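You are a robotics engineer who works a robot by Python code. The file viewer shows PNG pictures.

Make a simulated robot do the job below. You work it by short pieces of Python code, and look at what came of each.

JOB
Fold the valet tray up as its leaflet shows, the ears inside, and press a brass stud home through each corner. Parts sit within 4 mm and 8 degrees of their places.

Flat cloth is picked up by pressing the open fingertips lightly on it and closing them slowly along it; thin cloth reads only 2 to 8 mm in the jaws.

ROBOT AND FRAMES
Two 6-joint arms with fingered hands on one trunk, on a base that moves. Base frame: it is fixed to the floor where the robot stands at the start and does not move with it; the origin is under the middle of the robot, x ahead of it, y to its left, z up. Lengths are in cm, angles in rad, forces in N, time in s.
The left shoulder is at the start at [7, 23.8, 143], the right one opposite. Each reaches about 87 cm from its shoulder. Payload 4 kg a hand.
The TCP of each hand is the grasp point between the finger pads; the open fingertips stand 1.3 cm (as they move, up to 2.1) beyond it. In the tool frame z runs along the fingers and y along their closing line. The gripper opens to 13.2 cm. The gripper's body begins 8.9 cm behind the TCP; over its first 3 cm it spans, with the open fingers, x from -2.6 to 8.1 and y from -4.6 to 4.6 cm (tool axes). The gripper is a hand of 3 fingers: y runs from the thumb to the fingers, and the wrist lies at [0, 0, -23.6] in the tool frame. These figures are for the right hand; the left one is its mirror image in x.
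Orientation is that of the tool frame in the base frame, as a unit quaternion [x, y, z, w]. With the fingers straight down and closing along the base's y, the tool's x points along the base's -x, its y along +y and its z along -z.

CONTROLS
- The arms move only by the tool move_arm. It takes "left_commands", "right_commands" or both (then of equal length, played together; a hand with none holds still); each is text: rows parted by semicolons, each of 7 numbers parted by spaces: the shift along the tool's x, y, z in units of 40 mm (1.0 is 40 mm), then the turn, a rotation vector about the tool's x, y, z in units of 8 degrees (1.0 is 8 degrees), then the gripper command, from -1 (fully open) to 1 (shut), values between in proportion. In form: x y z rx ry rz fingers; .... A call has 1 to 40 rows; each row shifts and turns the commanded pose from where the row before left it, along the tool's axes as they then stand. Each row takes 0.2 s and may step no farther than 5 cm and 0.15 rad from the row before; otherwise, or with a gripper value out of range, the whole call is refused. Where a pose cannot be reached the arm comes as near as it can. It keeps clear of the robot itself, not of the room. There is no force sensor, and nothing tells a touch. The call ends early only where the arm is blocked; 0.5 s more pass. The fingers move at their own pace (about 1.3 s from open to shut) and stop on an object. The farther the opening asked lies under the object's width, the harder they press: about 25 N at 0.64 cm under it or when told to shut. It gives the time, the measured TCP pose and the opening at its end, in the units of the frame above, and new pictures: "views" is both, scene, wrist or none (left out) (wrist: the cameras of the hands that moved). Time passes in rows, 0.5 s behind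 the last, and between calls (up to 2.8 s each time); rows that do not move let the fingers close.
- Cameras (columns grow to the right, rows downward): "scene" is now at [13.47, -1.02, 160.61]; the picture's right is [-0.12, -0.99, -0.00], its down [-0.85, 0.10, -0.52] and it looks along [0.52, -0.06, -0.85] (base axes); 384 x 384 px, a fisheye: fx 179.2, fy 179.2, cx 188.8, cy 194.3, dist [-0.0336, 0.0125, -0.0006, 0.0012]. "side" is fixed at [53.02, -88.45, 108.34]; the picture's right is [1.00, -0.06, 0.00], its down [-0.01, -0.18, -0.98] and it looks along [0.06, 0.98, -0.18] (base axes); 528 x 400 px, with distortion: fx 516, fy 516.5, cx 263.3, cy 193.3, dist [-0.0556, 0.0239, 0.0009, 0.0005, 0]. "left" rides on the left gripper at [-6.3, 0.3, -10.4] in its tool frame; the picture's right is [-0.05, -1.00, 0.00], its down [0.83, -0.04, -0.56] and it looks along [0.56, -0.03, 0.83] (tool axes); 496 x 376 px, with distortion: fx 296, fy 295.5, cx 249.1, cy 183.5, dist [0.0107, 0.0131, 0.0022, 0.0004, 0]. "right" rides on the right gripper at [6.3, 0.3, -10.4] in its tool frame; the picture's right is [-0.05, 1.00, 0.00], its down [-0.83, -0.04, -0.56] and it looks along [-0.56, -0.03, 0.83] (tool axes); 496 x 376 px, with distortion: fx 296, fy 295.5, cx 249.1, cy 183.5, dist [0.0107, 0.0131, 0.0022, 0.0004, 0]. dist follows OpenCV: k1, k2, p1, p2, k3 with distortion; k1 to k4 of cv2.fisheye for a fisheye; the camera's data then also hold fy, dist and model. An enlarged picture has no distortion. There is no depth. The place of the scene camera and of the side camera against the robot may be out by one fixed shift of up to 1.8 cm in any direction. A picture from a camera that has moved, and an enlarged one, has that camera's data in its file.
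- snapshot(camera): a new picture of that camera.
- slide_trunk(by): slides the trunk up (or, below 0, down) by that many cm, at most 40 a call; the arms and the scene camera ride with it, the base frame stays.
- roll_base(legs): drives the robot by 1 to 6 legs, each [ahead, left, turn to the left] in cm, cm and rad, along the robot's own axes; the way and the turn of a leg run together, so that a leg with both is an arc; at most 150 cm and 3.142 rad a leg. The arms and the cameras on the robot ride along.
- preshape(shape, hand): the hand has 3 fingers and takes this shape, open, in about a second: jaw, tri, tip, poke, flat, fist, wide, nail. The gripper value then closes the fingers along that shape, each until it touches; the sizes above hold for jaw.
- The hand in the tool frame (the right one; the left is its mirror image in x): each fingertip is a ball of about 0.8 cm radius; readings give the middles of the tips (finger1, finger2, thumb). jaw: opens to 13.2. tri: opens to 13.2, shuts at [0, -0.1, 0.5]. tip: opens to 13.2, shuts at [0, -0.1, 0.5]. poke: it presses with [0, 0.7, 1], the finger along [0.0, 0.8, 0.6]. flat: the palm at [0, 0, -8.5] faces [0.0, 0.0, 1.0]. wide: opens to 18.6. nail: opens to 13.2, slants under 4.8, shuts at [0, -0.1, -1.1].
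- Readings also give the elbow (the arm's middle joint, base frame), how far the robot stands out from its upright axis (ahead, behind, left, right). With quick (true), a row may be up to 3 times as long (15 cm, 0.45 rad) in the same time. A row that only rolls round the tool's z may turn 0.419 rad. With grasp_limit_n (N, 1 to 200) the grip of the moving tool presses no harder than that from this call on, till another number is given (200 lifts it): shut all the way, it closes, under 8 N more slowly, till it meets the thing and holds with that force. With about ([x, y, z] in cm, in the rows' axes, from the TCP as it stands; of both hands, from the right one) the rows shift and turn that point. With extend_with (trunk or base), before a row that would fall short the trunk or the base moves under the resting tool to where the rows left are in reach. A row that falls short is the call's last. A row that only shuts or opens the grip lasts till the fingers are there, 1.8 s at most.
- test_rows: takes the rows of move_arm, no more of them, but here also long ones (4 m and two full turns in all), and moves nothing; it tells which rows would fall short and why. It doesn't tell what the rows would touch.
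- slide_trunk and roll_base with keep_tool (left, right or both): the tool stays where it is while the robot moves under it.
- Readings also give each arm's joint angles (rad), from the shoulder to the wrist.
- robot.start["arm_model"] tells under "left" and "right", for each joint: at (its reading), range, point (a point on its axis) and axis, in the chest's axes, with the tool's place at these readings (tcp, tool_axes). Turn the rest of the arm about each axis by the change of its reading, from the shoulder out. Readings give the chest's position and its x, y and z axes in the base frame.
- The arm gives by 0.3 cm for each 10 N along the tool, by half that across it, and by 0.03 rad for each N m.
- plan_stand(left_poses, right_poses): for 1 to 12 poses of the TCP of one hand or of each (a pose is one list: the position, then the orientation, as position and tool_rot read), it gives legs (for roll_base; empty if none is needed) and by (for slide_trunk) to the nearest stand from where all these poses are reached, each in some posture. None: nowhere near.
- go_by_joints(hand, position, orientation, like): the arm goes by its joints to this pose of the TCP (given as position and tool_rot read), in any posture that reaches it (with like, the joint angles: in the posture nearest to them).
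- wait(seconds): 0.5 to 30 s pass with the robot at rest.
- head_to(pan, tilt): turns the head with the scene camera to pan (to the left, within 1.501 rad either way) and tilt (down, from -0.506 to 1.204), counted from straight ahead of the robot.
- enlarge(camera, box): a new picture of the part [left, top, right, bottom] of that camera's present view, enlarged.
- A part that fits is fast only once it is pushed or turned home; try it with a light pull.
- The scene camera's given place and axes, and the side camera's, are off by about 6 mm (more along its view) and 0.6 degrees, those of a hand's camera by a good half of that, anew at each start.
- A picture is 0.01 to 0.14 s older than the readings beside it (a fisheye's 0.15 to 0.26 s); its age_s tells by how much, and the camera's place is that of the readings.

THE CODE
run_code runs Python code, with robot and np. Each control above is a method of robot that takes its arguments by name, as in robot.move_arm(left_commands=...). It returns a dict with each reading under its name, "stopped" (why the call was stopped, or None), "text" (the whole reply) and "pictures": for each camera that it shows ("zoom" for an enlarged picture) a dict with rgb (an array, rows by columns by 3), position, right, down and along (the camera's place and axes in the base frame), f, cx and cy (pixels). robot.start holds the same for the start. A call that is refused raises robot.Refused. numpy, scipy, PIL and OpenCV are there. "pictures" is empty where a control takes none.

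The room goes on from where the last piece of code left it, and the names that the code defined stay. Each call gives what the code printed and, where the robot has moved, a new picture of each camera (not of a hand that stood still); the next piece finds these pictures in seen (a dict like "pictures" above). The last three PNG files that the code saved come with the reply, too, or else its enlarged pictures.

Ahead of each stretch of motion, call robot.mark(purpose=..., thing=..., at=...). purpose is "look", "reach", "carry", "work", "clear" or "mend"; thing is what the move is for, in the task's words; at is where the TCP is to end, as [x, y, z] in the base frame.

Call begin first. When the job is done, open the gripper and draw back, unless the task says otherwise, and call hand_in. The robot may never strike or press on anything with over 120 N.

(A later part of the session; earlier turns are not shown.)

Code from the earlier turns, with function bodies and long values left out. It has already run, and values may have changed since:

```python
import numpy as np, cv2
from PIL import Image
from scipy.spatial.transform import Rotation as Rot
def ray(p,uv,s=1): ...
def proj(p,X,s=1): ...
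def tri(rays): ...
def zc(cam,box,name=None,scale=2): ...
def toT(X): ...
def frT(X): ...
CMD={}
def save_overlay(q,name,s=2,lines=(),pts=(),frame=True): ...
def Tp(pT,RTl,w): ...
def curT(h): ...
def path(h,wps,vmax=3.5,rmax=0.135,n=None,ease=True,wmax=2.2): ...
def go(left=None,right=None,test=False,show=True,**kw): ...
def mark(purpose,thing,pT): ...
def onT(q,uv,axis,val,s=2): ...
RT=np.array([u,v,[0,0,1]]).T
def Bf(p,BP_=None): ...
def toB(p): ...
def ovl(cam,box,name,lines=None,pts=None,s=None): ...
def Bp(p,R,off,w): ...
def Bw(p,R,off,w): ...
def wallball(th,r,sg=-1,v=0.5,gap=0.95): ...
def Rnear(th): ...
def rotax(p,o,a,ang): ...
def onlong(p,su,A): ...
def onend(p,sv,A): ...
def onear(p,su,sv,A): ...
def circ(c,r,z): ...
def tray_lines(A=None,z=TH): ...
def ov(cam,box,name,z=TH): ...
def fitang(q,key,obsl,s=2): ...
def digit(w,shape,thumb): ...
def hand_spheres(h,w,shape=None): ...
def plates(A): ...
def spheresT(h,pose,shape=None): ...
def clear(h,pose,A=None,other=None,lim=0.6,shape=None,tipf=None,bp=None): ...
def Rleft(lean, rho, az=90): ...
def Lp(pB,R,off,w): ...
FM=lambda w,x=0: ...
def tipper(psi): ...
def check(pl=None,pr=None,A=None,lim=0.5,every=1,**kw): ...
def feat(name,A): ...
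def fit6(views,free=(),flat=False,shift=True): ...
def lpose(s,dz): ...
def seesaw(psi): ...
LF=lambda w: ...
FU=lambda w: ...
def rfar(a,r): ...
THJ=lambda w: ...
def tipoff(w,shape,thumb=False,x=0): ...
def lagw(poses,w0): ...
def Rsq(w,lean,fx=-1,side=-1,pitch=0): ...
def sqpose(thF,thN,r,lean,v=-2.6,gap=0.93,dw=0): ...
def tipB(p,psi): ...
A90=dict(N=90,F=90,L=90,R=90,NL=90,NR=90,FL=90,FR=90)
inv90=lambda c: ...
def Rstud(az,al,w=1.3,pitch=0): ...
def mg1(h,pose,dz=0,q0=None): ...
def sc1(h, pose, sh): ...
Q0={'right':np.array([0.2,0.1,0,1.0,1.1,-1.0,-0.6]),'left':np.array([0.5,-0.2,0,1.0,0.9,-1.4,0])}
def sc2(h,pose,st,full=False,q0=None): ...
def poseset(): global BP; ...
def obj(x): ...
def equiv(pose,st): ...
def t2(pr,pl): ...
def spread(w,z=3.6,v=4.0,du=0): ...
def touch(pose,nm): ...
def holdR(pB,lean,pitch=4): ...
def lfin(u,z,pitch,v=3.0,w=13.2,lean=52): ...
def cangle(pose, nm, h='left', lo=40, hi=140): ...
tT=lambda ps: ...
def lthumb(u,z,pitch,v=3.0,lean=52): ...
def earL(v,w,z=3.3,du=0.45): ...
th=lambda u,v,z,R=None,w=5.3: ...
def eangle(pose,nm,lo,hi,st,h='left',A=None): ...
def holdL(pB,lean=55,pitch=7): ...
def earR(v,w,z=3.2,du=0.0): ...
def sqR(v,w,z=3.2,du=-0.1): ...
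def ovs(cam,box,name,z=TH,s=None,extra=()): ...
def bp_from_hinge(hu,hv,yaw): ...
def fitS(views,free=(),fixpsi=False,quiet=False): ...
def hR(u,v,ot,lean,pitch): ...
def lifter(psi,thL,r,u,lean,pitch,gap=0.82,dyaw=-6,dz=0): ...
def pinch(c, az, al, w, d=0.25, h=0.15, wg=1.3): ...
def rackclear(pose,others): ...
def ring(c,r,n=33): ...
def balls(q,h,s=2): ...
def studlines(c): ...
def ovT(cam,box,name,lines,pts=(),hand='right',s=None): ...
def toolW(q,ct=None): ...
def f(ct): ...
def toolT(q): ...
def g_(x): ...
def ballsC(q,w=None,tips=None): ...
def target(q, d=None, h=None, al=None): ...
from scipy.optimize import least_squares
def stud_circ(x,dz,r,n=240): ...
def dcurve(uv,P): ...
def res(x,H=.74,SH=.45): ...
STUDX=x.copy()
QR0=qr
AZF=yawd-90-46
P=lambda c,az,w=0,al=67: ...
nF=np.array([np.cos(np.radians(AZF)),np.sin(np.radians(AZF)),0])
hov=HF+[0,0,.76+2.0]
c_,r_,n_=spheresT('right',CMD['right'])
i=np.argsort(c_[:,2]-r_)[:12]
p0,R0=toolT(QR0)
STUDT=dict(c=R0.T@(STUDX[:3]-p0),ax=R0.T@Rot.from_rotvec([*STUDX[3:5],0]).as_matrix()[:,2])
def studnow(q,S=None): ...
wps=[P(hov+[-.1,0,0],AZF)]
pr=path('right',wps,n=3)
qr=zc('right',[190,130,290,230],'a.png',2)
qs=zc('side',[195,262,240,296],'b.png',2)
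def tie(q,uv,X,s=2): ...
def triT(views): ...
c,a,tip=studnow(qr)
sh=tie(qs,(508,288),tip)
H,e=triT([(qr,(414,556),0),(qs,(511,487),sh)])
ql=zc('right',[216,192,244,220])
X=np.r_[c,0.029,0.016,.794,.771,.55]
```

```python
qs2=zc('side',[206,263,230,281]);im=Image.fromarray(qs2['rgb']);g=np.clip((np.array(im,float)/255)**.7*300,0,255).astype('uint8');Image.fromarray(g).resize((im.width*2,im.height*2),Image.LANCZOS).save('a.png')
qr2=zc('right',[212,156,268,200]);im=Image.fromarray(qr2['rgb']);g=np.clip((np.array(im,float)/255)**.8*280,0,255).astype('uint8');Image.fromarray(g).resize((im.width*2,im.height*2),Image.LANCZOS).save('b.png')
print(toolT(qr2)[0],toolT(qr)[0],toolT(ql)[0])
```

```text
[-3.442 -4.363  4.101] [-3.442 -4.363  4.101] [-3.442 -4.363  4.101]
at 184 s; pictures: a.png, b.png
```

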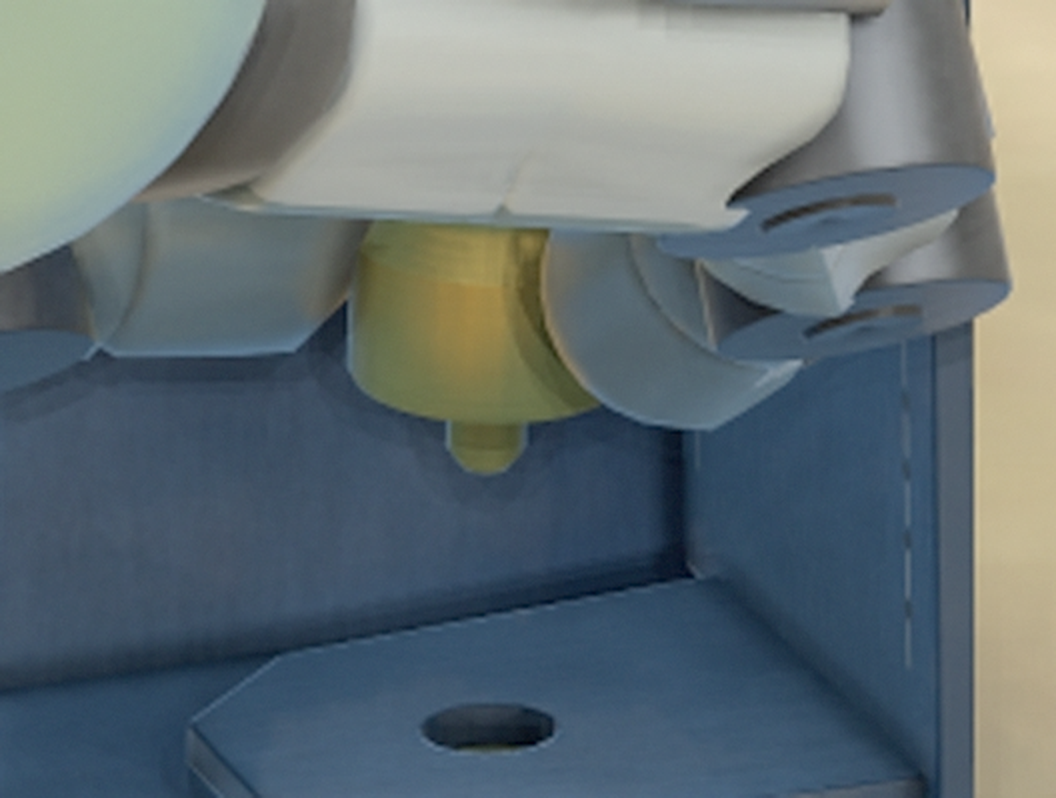

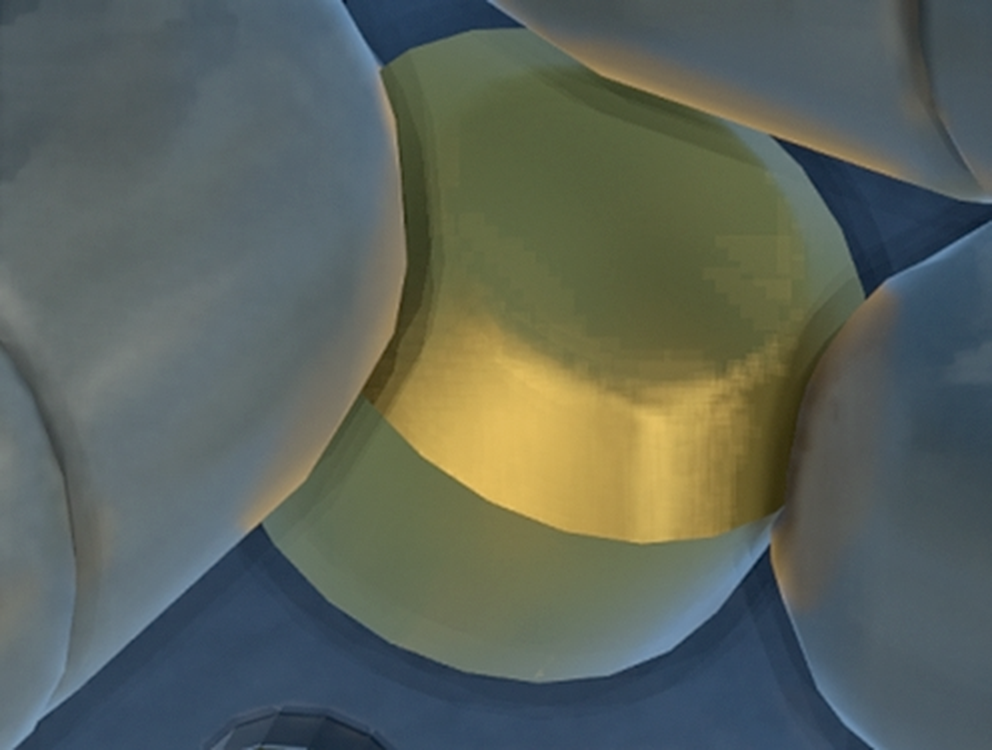

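```python
rimR=[(368,401),(420,454),(490,501),(567,532),(643,544),(718,537),(770,515),(864,296),(843,235),(800,166),(778,140),(526,29),(470,31),(410,50),(384,67)]
botR=[(263,524),(280,553),(327,602),(392,644),(466,672),(541,682),(611,674),(672,649),(719,612)]
rimS=[(380,268),(410,279),(450,286),(490,288),(535,285)]
botS=[(352,372),(368,396),(395,409),(440,420),(530,422),(570,415),(598,406)]
holeRp=[(282,277),(302,217),(355,172),(425,149),(500,153),(568,185),(624,240),(657,307),(662,377),(643,440),(593,486),(522,507),(445,500),(374,469),(320,412),(287,342)]
holeSp=[(421,730),(440,712),(488,702),(535,707),(555,722),(535,742),(488,751),(440,745)]
def res(x):
    st=x[:5];r_,h_,l_=x[5:8];sh=x[8:11];H=x[11:14];rh=x[14]
    r=list(dcurve(proj(qr2,frT(stud_circ(st,0,r_)),2),rimR)/2)+list(dcurve(proj(qr2,frT(stud_circ(st,-h_,r_)),2),botR)/2)
    r+=list(dcurve(proj(qs2,frT(stud_circ(st,0,r_)-sh),2),rimS)/2.5)+list(dcurve(proj(qs2,frT(stud_circ(st,-h_,r_)-sh),2),botS)/1.5)
    r+=list((proj(qs2,frT(stud_circ(st,-h_-l_,0,3)[0]-sh),2)-[486,467])/1.)
    r+=list(dcurve(proj(ql,frT(ring(H,rh,200)),2),holeRp)/3)+list(dcurve(proj(qs2,frT(ring(H,rh,200)-sh),2),holeSp)/1.5)
    r+=[(r_-.8)/.02,(h_-.76)/.05]+list(sh/.5)
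    return np.array(r)
s=least_squares(res,[*c,.03,.016,.8,.76,.55,0,0,0,*H,.37],x_scale=.1);x=s.x;print(x,np.degrees(x[3:5]),np.round(s.fun,1))
tip2=stud_circ(x[:5],-x[6]-x[7],0,3)[0];print('tip',tip2,'D',x[11:14]-tip2)
J=s.jac;print('sd',np.sqrt(np.diag(np.linalg.inv(J.T@J))))
G=onT(ql,(417,372),2,x[13]-.29);print('grommet',G,G-x[11:14])
save_overlay(ql,'a.png',2,[ring(x[11:14],x[14]),ring(x[11:14]-[0,0,.2],x[14]),ring(G,.24),ring(G-[0,0,.26],.24)])
```

```text
[-3.024 -4.244  3.558  0.039  0.039  0.772  0.759  0.555 -0.224 -0.054  0.349 -3.138 -4.362  0.808  0.378] [2.226 2.24 ] [ 0.2 -0.1 -0.3  0.1  0.5  1.   0.2 -0.5 -0.8 -0.6 -0.1 -0.7  0.7  1.1  0.3 -1.5  0.1  0.4 -0.3 -0.7 -0.8 -0.5  0.2  1.6 -0.  -0.1 -0.6 -1.1 -1.8 -1.6  0.6
  0.9  1.1  0.5 -0.  -0.3  0.8  0.  -0.   1.5  0.6  0.6  0.9 -0.1 -1.1 -1.3 -0.8  1.4  1.5  0.7  0.1  0.1 -1.3 -1.1 -1.1 -0.9  0.1  0.2 -0.9 -0.6  0.1 -0.2
 -1.4 -0.  -0.4 -0.1  0.7]
tip [-3.075 -4.193  2.245] D [-0.063 -0.169 -1.437]
sd [0.058 0.035 0.087 0.005 0.005 0.007 0.008 0.008 0.1   0.462 0.125 0.053 0.031 0.102 0.003]
grommet [-3.145 -4.306  0.518] [-0.007  0.056 -0.29 ]
at 184 s; pictures: a.png
```

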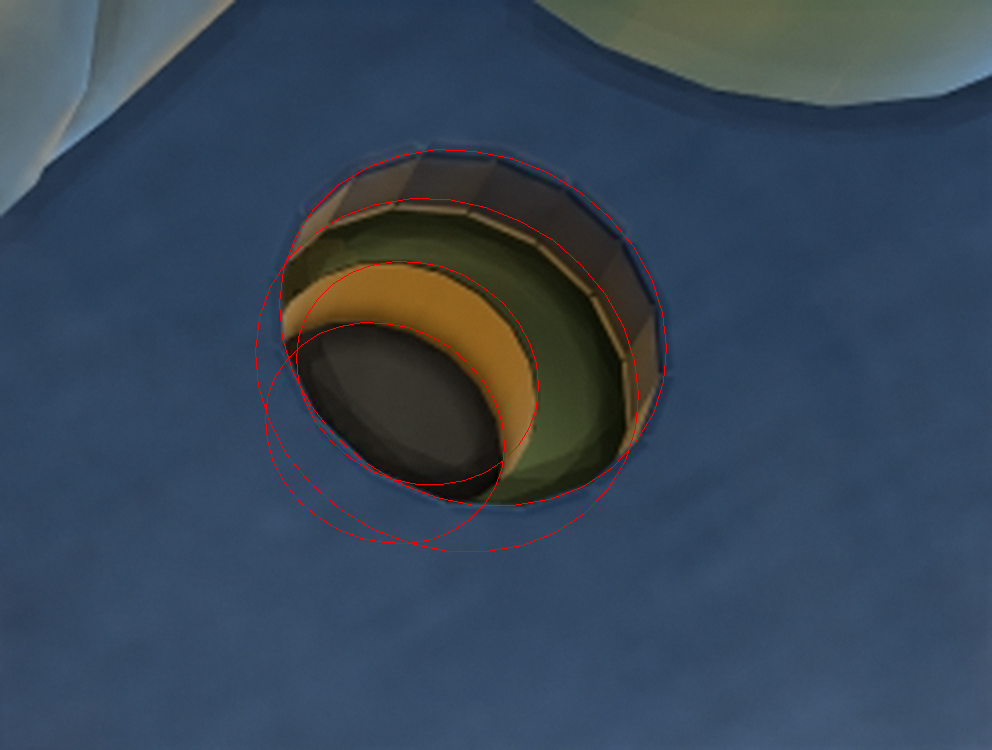

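```python
XF=x.copy();QRF=qr2;QSF=qs2
p0,R0=toolT(qr2);STUDT=dict(c=R0.T@(x[:3]-p0),ax=R0.T@Rot.from_rotvec([*x[3:5],0]).as_matrix()[:,2])
def moved(ps,about,rv,d,w=None):
    p,R,w0=ps;Q=Rot.from_rotvec(np.radians(rv)).as_matrix();return (about+Q@(p-about)+np.array(d,float),Q@R,w0 if w is None else w)
cur=curT('right');tipc=cur[0]+np.array([0.0,0,0])+(Bf([3.41,-10.03,0])*0)
# the shank's tip in the command frame: target rim from the pinch geometry
R00,off=Rstud(AZF,67);rimc=cur[0]+R00@off-.3*nF-[0,0,.1];tipc=rimc+[.05,.05,-1.32];print(rimc)
w1=moved(cur,tipc,[-2.2,-2.2,0],[-.07,-.12,-1.1])
pr=path('right',[w1],n=3);check(None,pr,A90,tipf=inv90,lim=.6)
w2=moved(w1,tipc,[0,0,0],[0,0,-.9]);print(clear('right',Tp(*w2),A90,CMD['left'],.6,tipf=inv90),mg1('right',Tp(*w2),0,Q0['right']))
```

```text
[-3.177 -4.371  3.18 ]
0 right {'wallN': (0.33, 'th prox')}
1 right {'wallN': (0.28, 'th prox')}
2 right {'wallN': (0.19, 'cam')}
R {'err': np.float64(0.0), 'j2': np.float64(0.073), 'lim': [0.85, 0.32, 0.76, 1.82, 1.25, 2.81], 'step': np.float64(0.03), 'qend': [-0.3, -0.08, 1.73, 1.05, -0.73, -0.19]}
{'table': [(0.28, 'f- nail'), (0.3, 'f- tip'), (0.52, 'th nail')], 'earFR': [(-0.11, 'f- nail'), (-0.11, 'f- tip'), (0.11, 'th nail')], 'wallN': [(0.19, 'cam'), (0.22, 'th prox')], 'endR': [(0.07, 'f- nail'), (0.09, 'f- tip'), (0.31, 'th nail')], 'earNR': [(0.18, 'th pip'), (0.41, 'th prox'), (0.49, 'th mid')]} e0.0 j2 +0.08 lim 0.33 q[-0.3, -0.07, 1.7, 1.08, -0.72, -0.23]
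at 184 s; pictures: none, as the robot has not moved
```

```python
for dy in (0,1.5,3):
    w1=moved(cur,tipc,[-2.0,-2.0,dy],[-.07,-.12,-1.1]);w2=moved(w1,tipc,[0,0,0],[0,0,-.9])
    print(dy,{k:v[0] for k,v in clear('right',Tp(*w2),A90,CMD['left'],.8,tipf=inv90).items()},mg1('right',Tp(*w2),0,Q0['right']))
c_,r_,n_=spheresT('right',CMD['right']);print([(np.round(c_[k],1).tolist(),r_[k]) for k in range(len(n_)) if n_[k]=='cam'])
q=zc('scene',[160,160,230,220],'a.png',3);q=zc('side',[130,185,250,300],'b.png',2)
```

```text
0 {'table': (0.28, 'f- nail'), 'wallF': (0.74, 'f- nail'), 'earFR': (-0.11, 'f- nail'), 'wallN': (0.24, 'cam'), 'endR': (0.07, 'f- nail'), 'earNR': (0.2, 'th pip')} e0.0 j2 +0.08 lim 0.33 q[-0.3, -0.07, 1.7, 1.08, -0.72, -0.23]
1.5 {'table': (0.28, 'f- nail'), 'wallF': (0.71, 'f- nail'), 'earFR': (-0.11, 'f- nail'), 'wallN': (0.4, 'th prox'), 'endR': (0.07, 'f- nail'), 'earNR': (0.21, 'th pip')} e0.0 j2 +0.09 lim 0.34 q[-0.28, -0.06, 1.69, 1.09, -0.74, -0.23]
3 {'table': (0.28, 'f- nail'), 'wallF': (0.69, 'f- nail'), 'earFR': (-0.11, 'f- nail'), 'wallN': (0.51, 'th prox'), 'endR': (0.07, 'f- nail'), 'earNR': (0.21, 'th pip')} e0.0 j2 +0.11 lim 0.36 q[-0.27, -0.04, 1.68, 1.11, -0.77, -0.24]
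[([-10.7, -8.6, 14.4], np.float64(1.7)), ([-10.8, -10.2, 12.2], np.float64(0.8)), ([-12.1, -11.2, 13.6], np.float64(0.8))]
at 184 s; pictures: a.png, b.png
```

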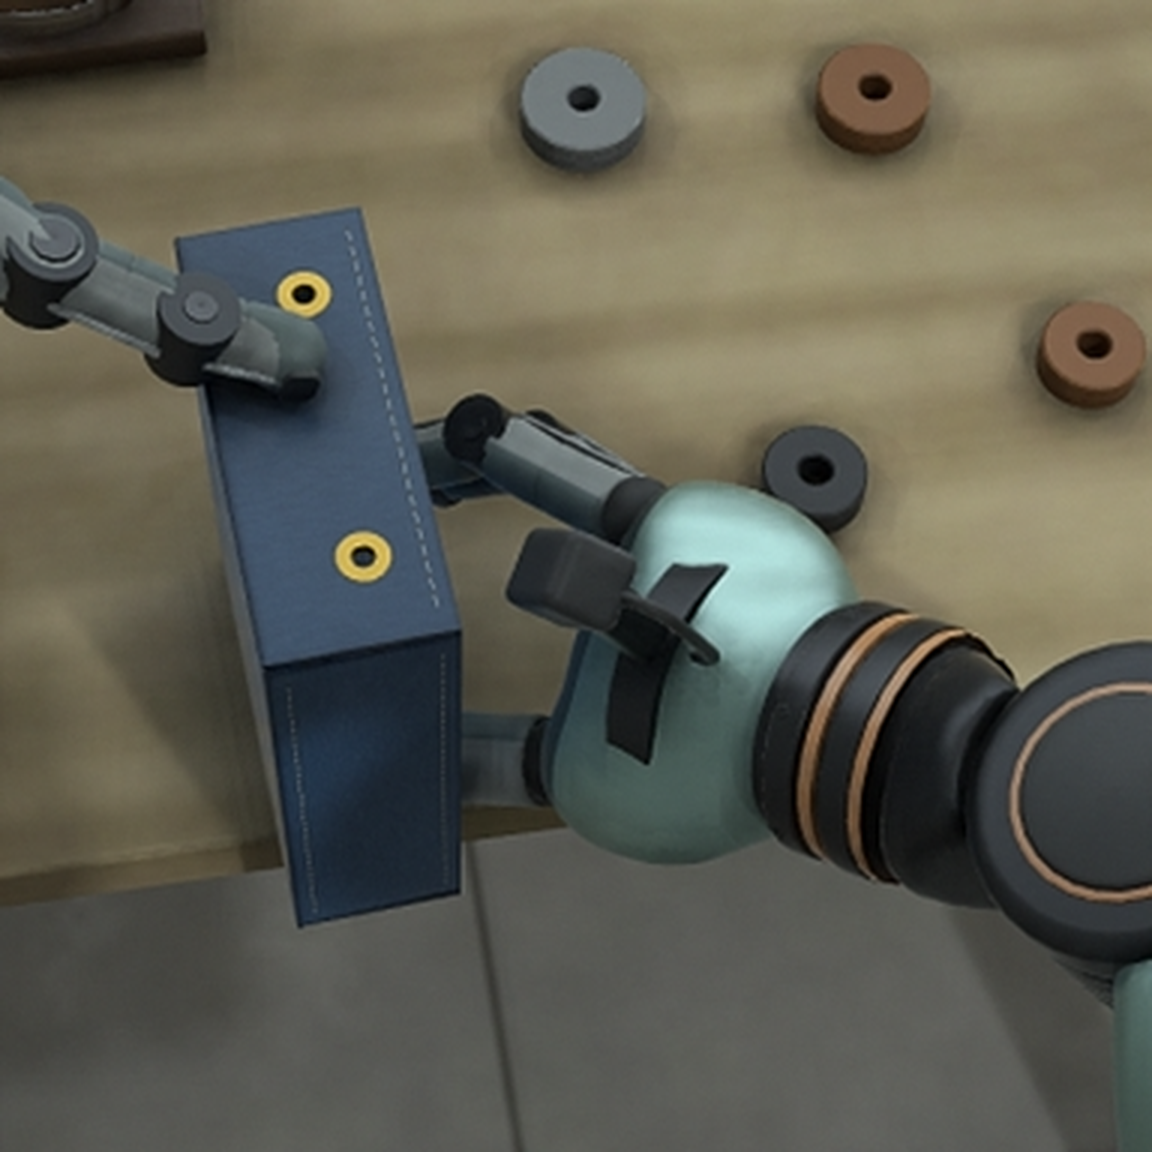

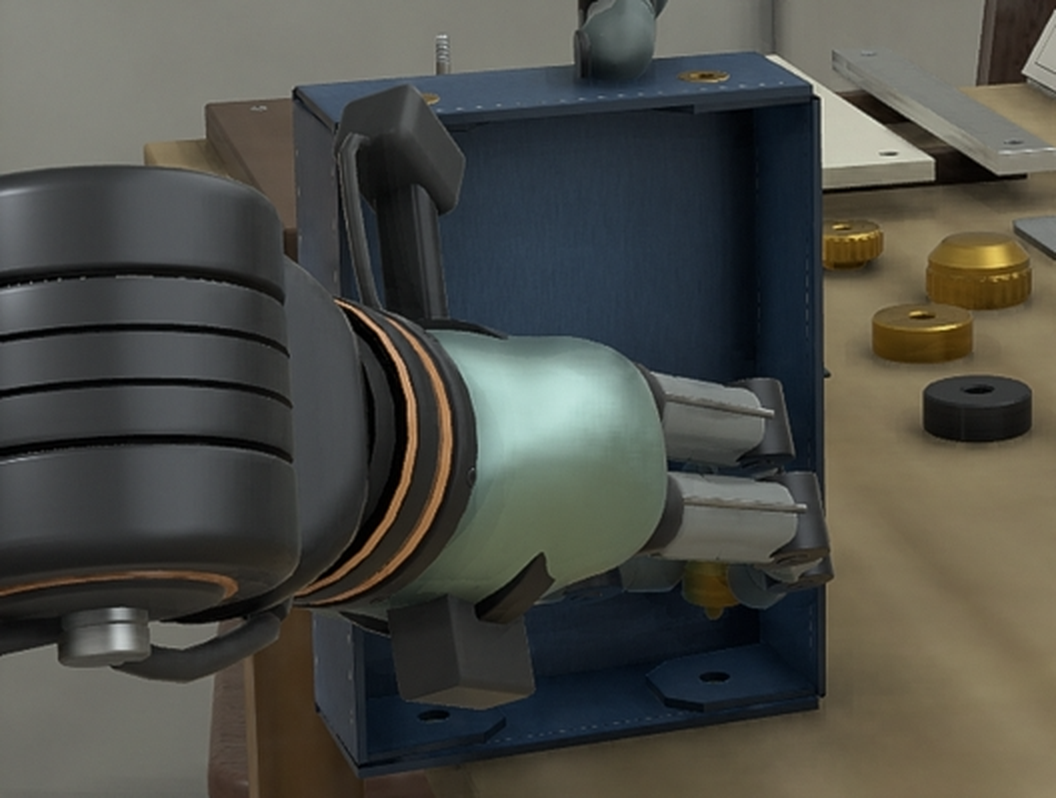

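```python
w1=moved(cur,tipc,[-2.0,-2.0,2],[-.07,-.12,-1.1])
pr=path('right',[w1],n=3)
mark('carry','brass stud into the far lower hole',w1[0]-[0,0,.9])
r=go(right=pr)
```

```text
right T [-3.64  -4.809  2.84 ] err [ 0.169 -0.138 -0.034] rot err deg [0.096 0.06  0.118] w 0.49 tips [[1.15, 0.44, 0.39], [-1.27, 1.27, 0.61], [-0.03, -1.33, 0.39]] q [-0.293, -0.051, 0.0, 1.737, 1.073, -0.77, -0.197]
t 185.3 chest [2.18, -17.71, 128.79] base [2.49, -17.82, 0.388]
at 185 s; pictures: scene, right, side
```

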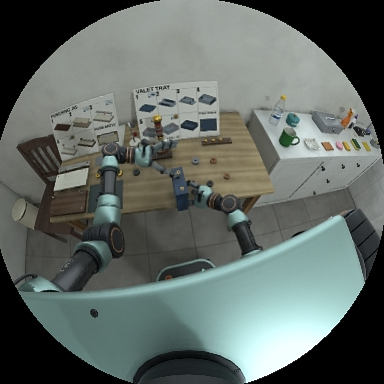

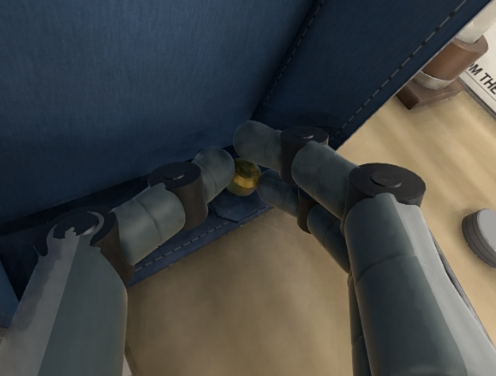

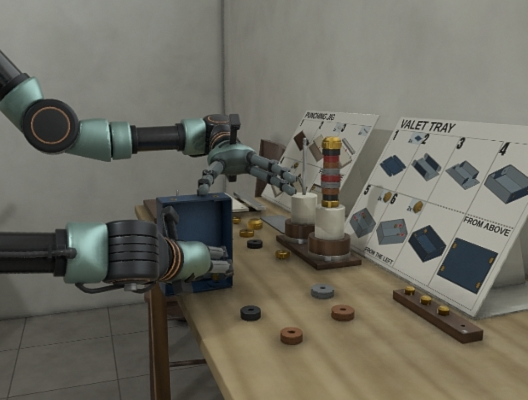

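```python
def bright(q,name,g=.7,k=300,s=2):
    im=Image.fromarray(np.clip((q['rgb']/255.)**g*k,0,255).astype('uint8'));im.resize((im.width*s,im.height*s),Image.LANCZOS).save(name)
qs3=zc('side',[206,268,230,286]);bright(qs3,'a.png')
qr3=zc('right',[190,130,290,230]);bright(qr3,'b.png',.8,280)
print(studnow(qr3),toolT(qr3)[0],curT('right')[0])
```

```text
(array([-3.107, -4.333,  2.289]), array([ 0.008, -0.008,  1.   ]), array([-3.117, -4.323,  0.969])) [-3.538 -4.452  2.821] [-3.808 -4.671  2.874]
at 185 s; pictures: a.png, b.png
```

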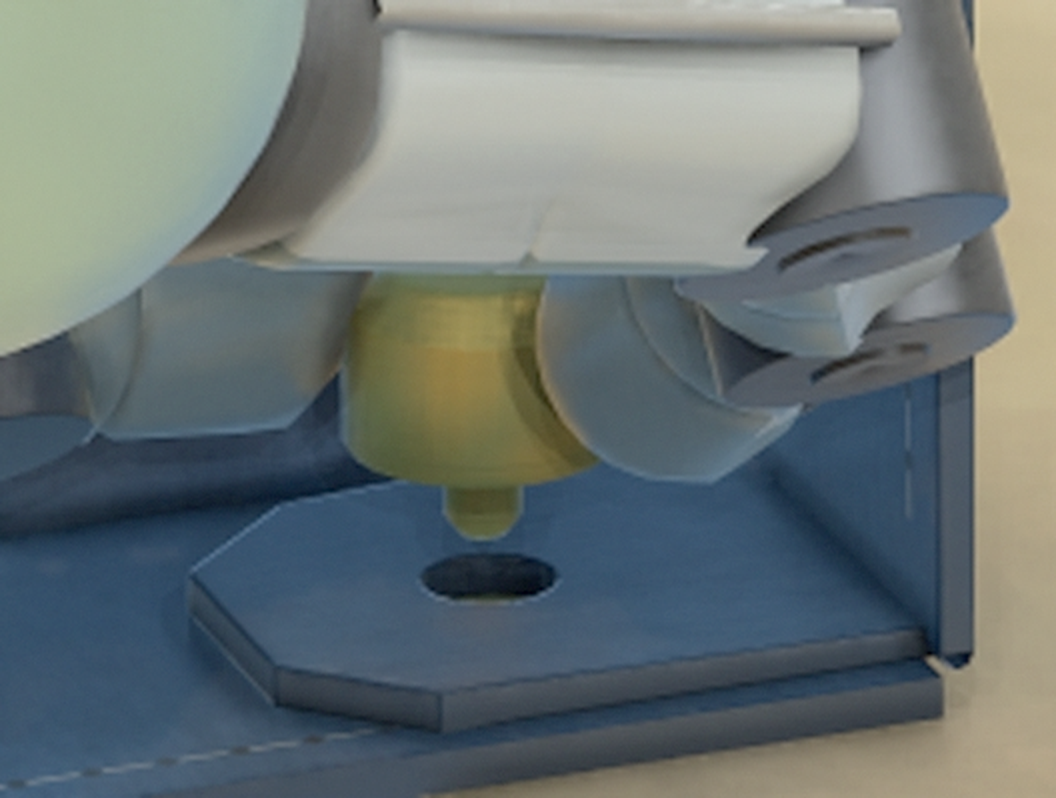

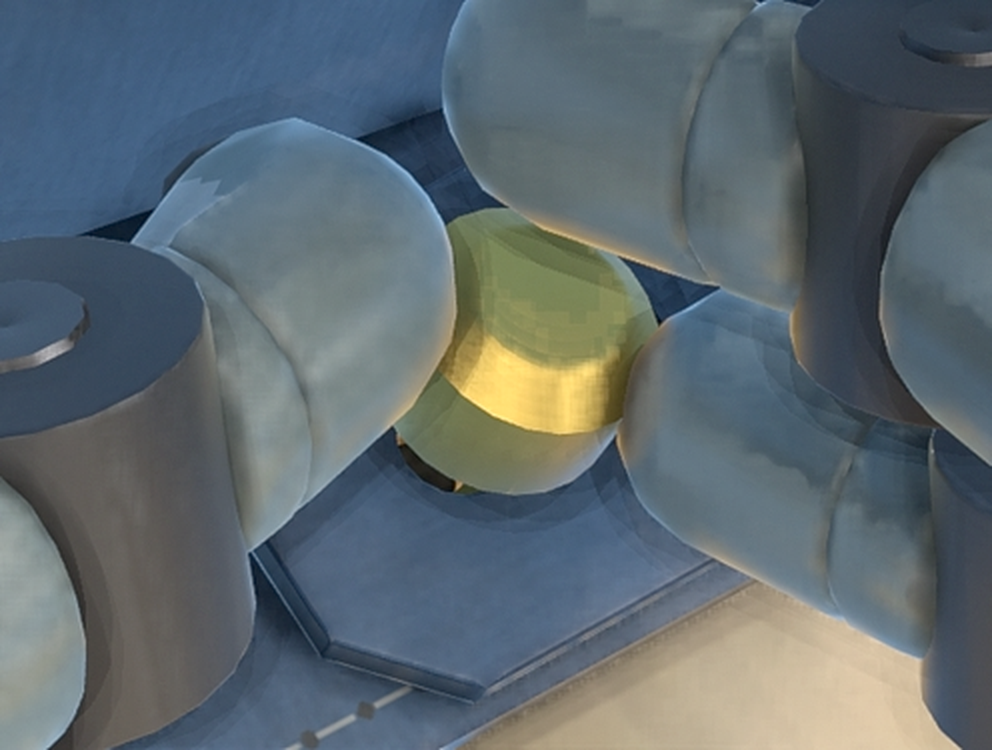

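```python
cur=curT('right')
pr=[Tp(cur[0]+[0,0,-d],cur[1],0) for d in (.3,.55,.78,.95)]
mark('work','brass stud into the far lower hole',cur[0]-[0,0,.95])
r=go(right=pr)
```

```text
right T [-3.74  -4.662  2.   ] err [0.068 0.009 0.076] rot err deg [0.184 0.041 0.245] w 0.49 tips [[1.15, 0.44, 0.39], [-1.27, 1.27, 0.61], [0.03, -1.24, 0.42]] q [-0.288, -0.051, 0.0, 1.705, 1.1, -0.757, -0.232]
t 186.3 chest [2.2, -17.72, 128.79] base [2.49, -17.82, 0.388]
at 186 s; pictures: scene, right, side
```

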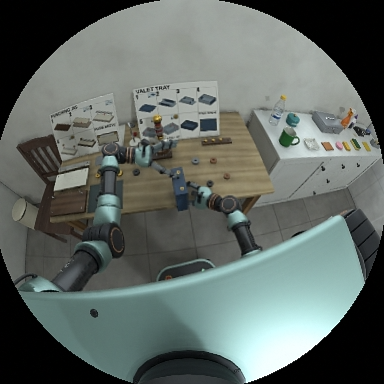

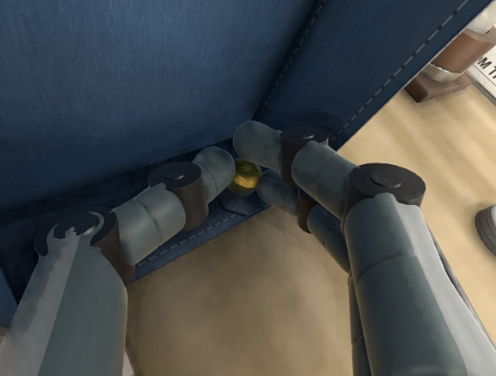

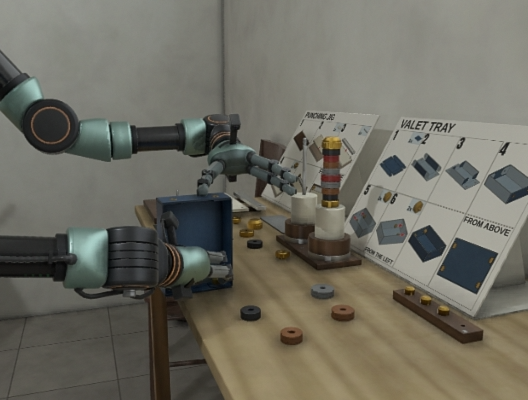

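```python
qs3=zc('side',[206,268,230,286]);bright(qs3,'a.png')
qr3=zc('right',[190,130,290,230]);bright(qr3,'b.png',.8,280)
print(studnow(qr3),toolT(qr3)[0],curT('right')[0])
```

```text
(array([-3.102, -4.409,  1.441]), array([ 0.009, -0.008,  1.   ]), array([-3.114, -4.398,  0.121])) [-3.533 -4.527  1.974] [-3.808 -4.671  1.924]
at 186 s; pictures: a.png, b.png
```

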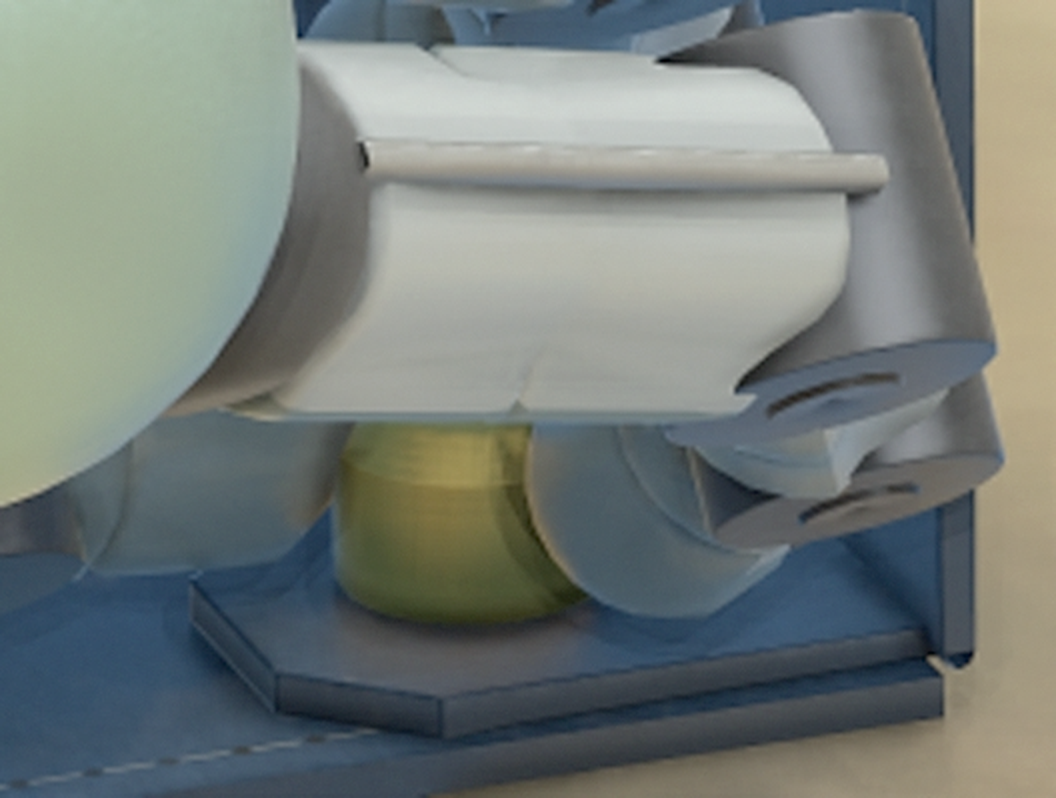

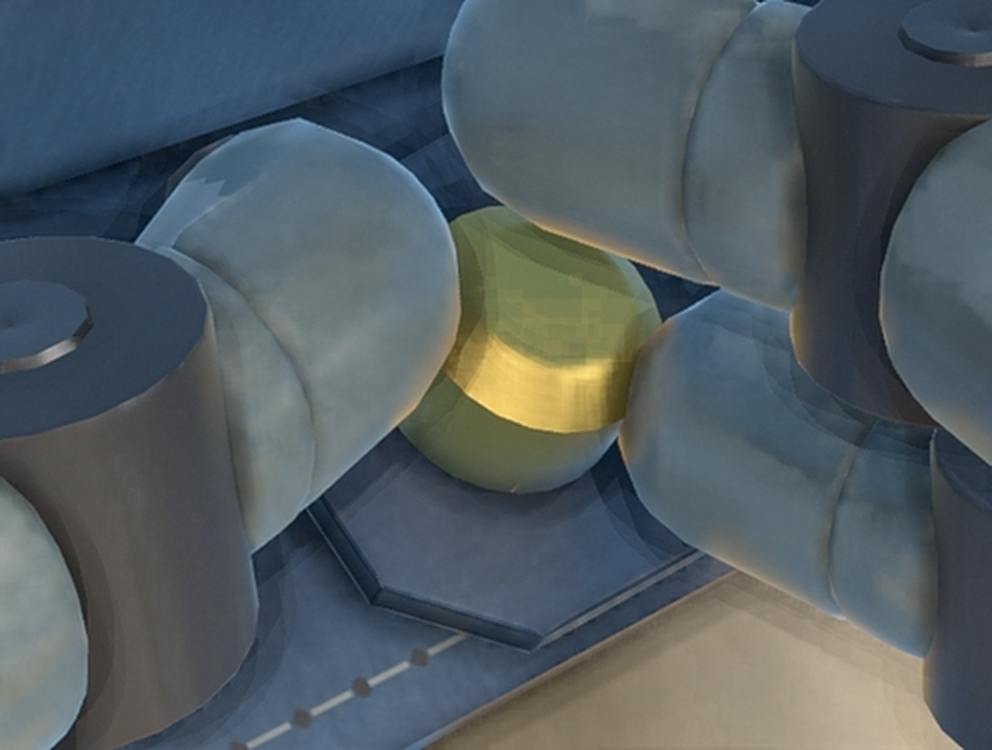

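```python
cur=curT('right')
pr=[Tp(cur[0]+[0,0,-d],cur[1],0) for d in (.15,.3)]
mark('work','brass stud: press it home',cur[0]-[0,0,.3])
r=go(right=pr)
```

```text
right T [-3.719 -4.595  1.99 ] err [0.089 0.076 0.366] rot err deg [0.609 0.094 0.267] w 0.51 tips [[1.19, 0.4, 0.38], [-1.16, 1.29, 0.51], [0.0, -1.03, 0.37]] q [-0.283, -0.049, 0.0, 1.693, 1.114, -0.754, -0.241]
t 187.1 chest [2.1, -17.73, 128.7] base [2.49, -17.82, 0.388]
at 187 s; pictures: scene, side
```

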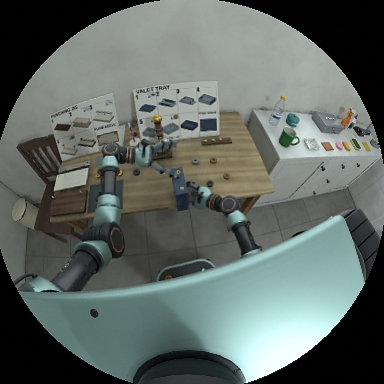

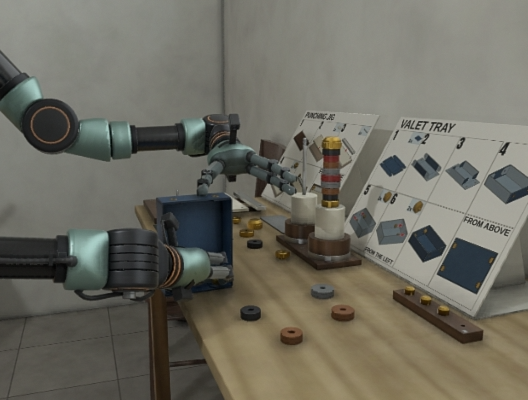

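```python
qs4=zc('side',[206,268,230,286]);bright(qs4,'a.png')
qr4=zc('right',[190,130,290,230]);bright(qr4,'b.png',.8,280)
print(studnow(qr4),toolT(qr4)[0],curT('right')[0])
```

```text
(array([-3.209, -4.399,  1.434]), array([ 0.008, -0.011,  1.   ]), array([-3.22 , -4.385,  0.114])) [-3.64  -4.519  1.966] [-3.808 -4.671  1.624]
at 187 s; pictures: a.png, b.png
```

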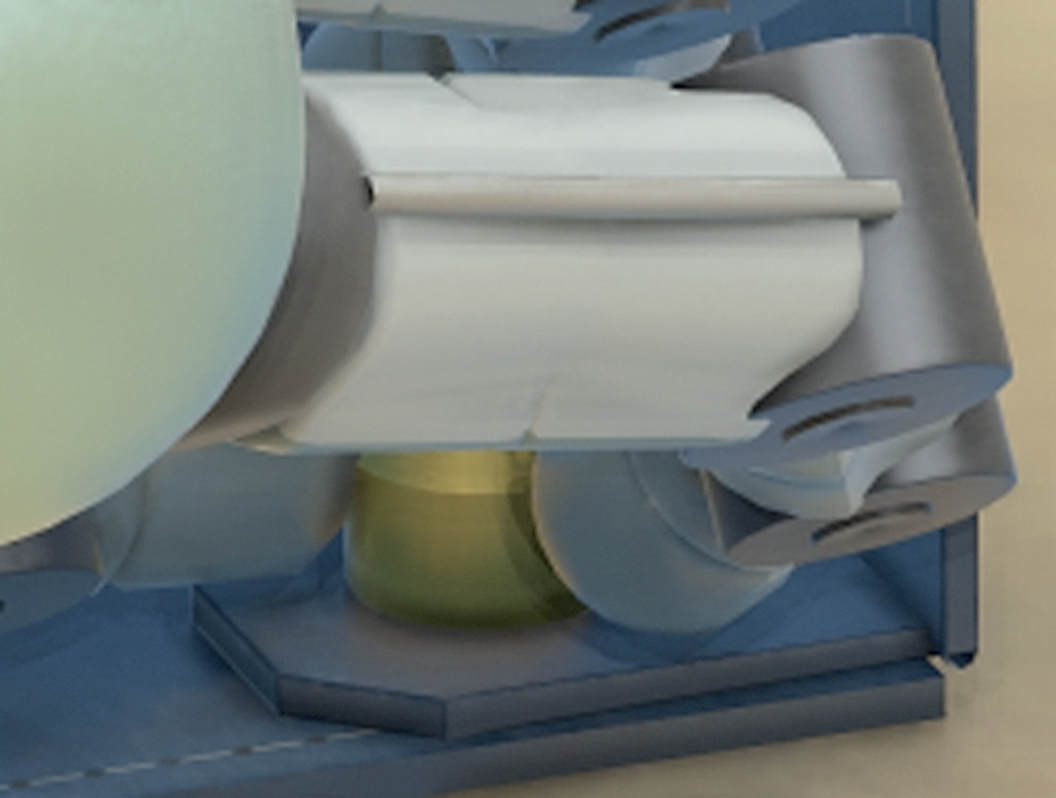

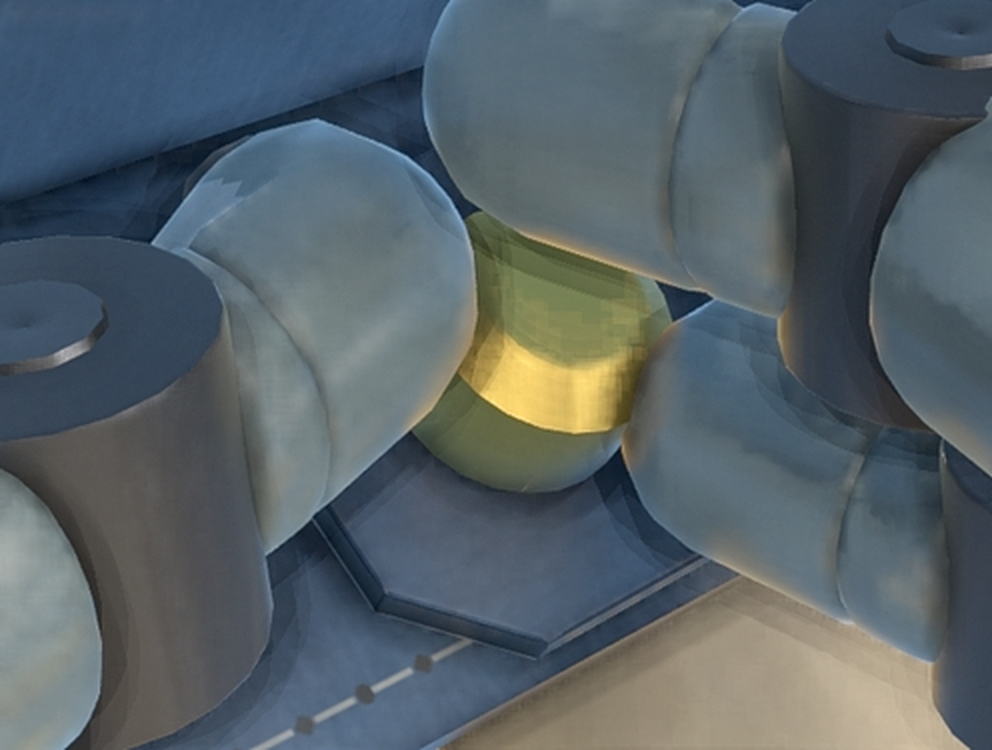

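```python
cur=curT('right');SEAT=cur
pr=[Tp(cur[0]+[0.04,0,d],cur[1],0) for d in (.3,.5,.65)]
mark('work','brass stud: try it with a light pull',cur[0]+[0,0,.65])
r=go(right=pr)
```

```text
right T [-3.667 -4.863  2.24 ] err [ 0.101 -0.192 -0.034] rot err deg [0.181 0.104 0.178] w 0.5 tips [[1.16, 0.45, 0.47], [-1.12, 1.12, 0.47], [0.01, -1.3, 0.38]] q [-0.288, -0.051, 0.0, 1.714, 1.089, -0.761, -0.22]
t 188.1 chest [2.16, -17.7, 128.69] base [2.49, -17.82, 0.388]
at 188 s; pictures: scene, right, side
```

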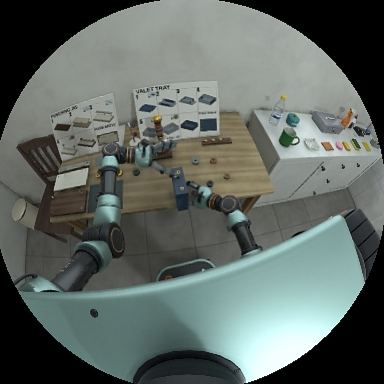

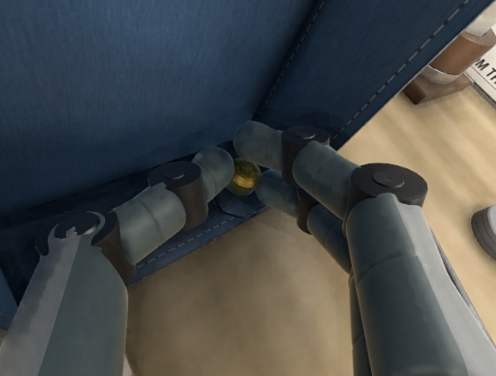

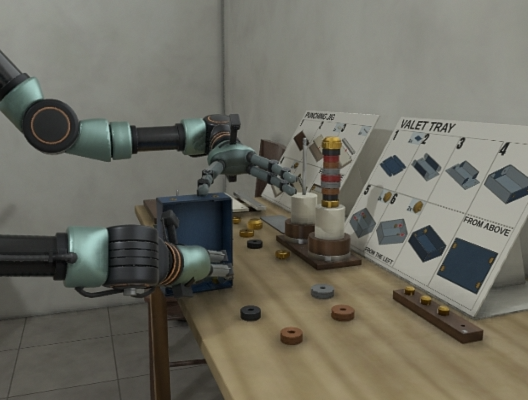

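```python
qs5=zc('side',[206,268,230,286]);bright(qs5,'a.png')
qr5=zc('right',[190,130,290,230]);bright(qr5,'b.png',.8,280)
print(studnow(qr5),toolT(qr5)[0],curT('right')[0])
```

```text
(array([-3.182, -4.406,  1.695]), array([ 0.009, -0.008,  1.   ]), array([-3.194, -4.395,  0.375])) [-3.612 -4.524  2.229] [-3.768 -4.671  2.274]
at 188 s; pictures: a.png, b.png
```

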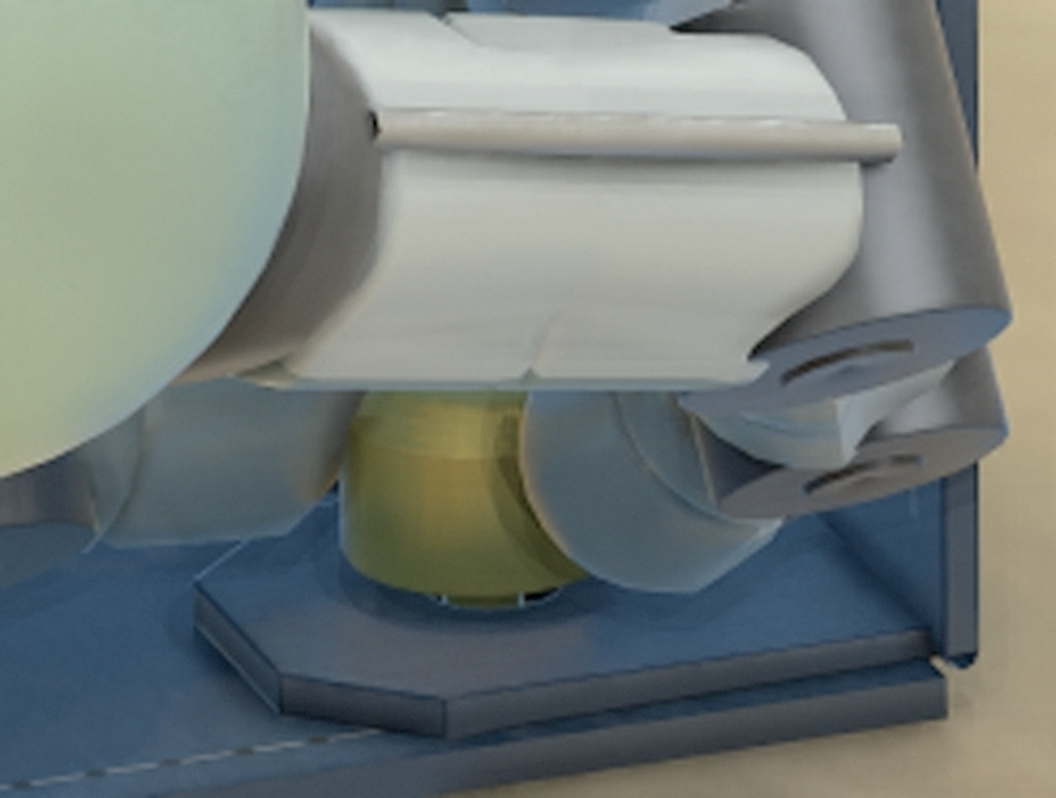

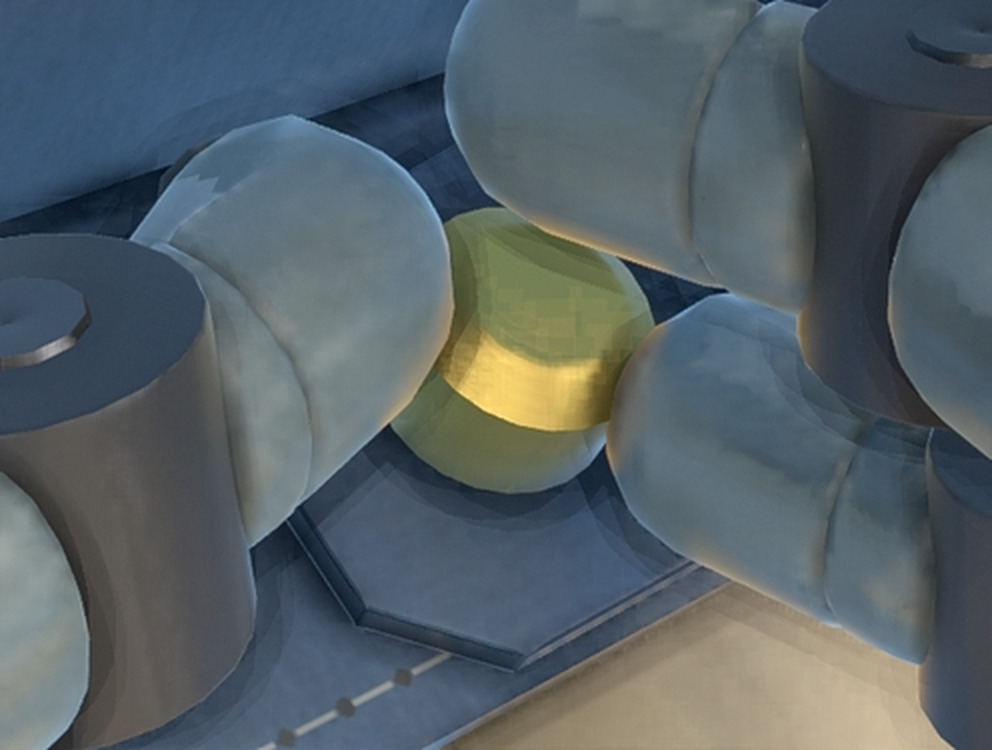

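```python
cur=curT('right');z0=SEAT[0][2]+.38   # command height at which the head just meets the ear
def atz(dz,w=0): return Tp([cur[0][0]+.02,cur[0][1],z0+dz],cur[1],w)
mark('work','brass stud: press it home',[cur[0][0],cur[0][1],z0-.7])
r=go(right=[atz(0),atz(-.25)],show=False)
r=go(right=[atz(-.4),atz(-.55),atz(-.7)],grasp_limit_n=18)
```

```text
right T [-3.699 -4.664  1.85 ] err [0.049 0.006 0.546] rot err deg [ 0.344 -0.466  0.168] w 0.56 tips [[1.18, -0.23, 0.13], [-1.29, 1.3, 0.55], [0.0, -1.01, 0.28]] q [-0.283, -0.051, 0.0, 1.688, 1.119, -0.747, -0.257]
t 189.8 chest [2.11, -17.75, 128.7] base [2.49, -17.82, 0.388]
at 190 s; pictures: scene, right, side
```

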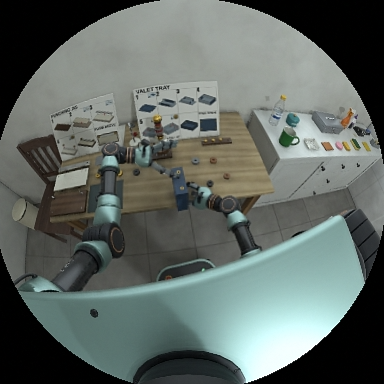

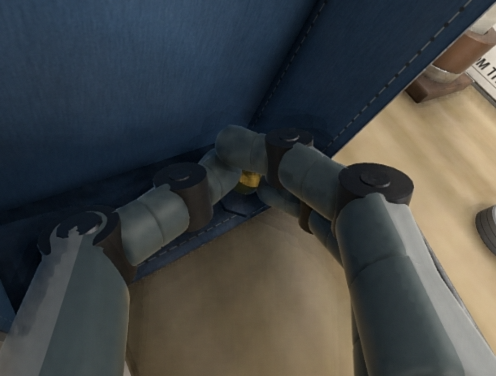

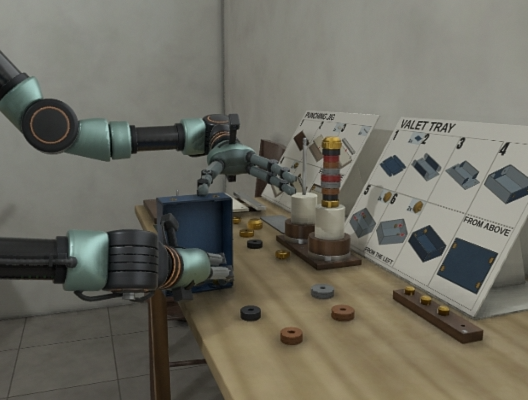

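```python
qs6=zc('side',[206,268,230,286]);bright(qs6,'a.png')
qr6=zc('right',[190,130,290,230]);bright(qr6,'b.png',.8,280)
print(studnow(qr6),toolT(qr6)[0],curT('right')[0])
```

```text
(array([-3.196, -4.183,  1.35 ]), array([-0.002, -0.009,  1.   ]), array([-3.194, -4.171,  0.03 ])) [-3.633 -4.302  1.879] [-3.748 -4.671  1.304]
at 190 s; pictures: a.png, b.png
```

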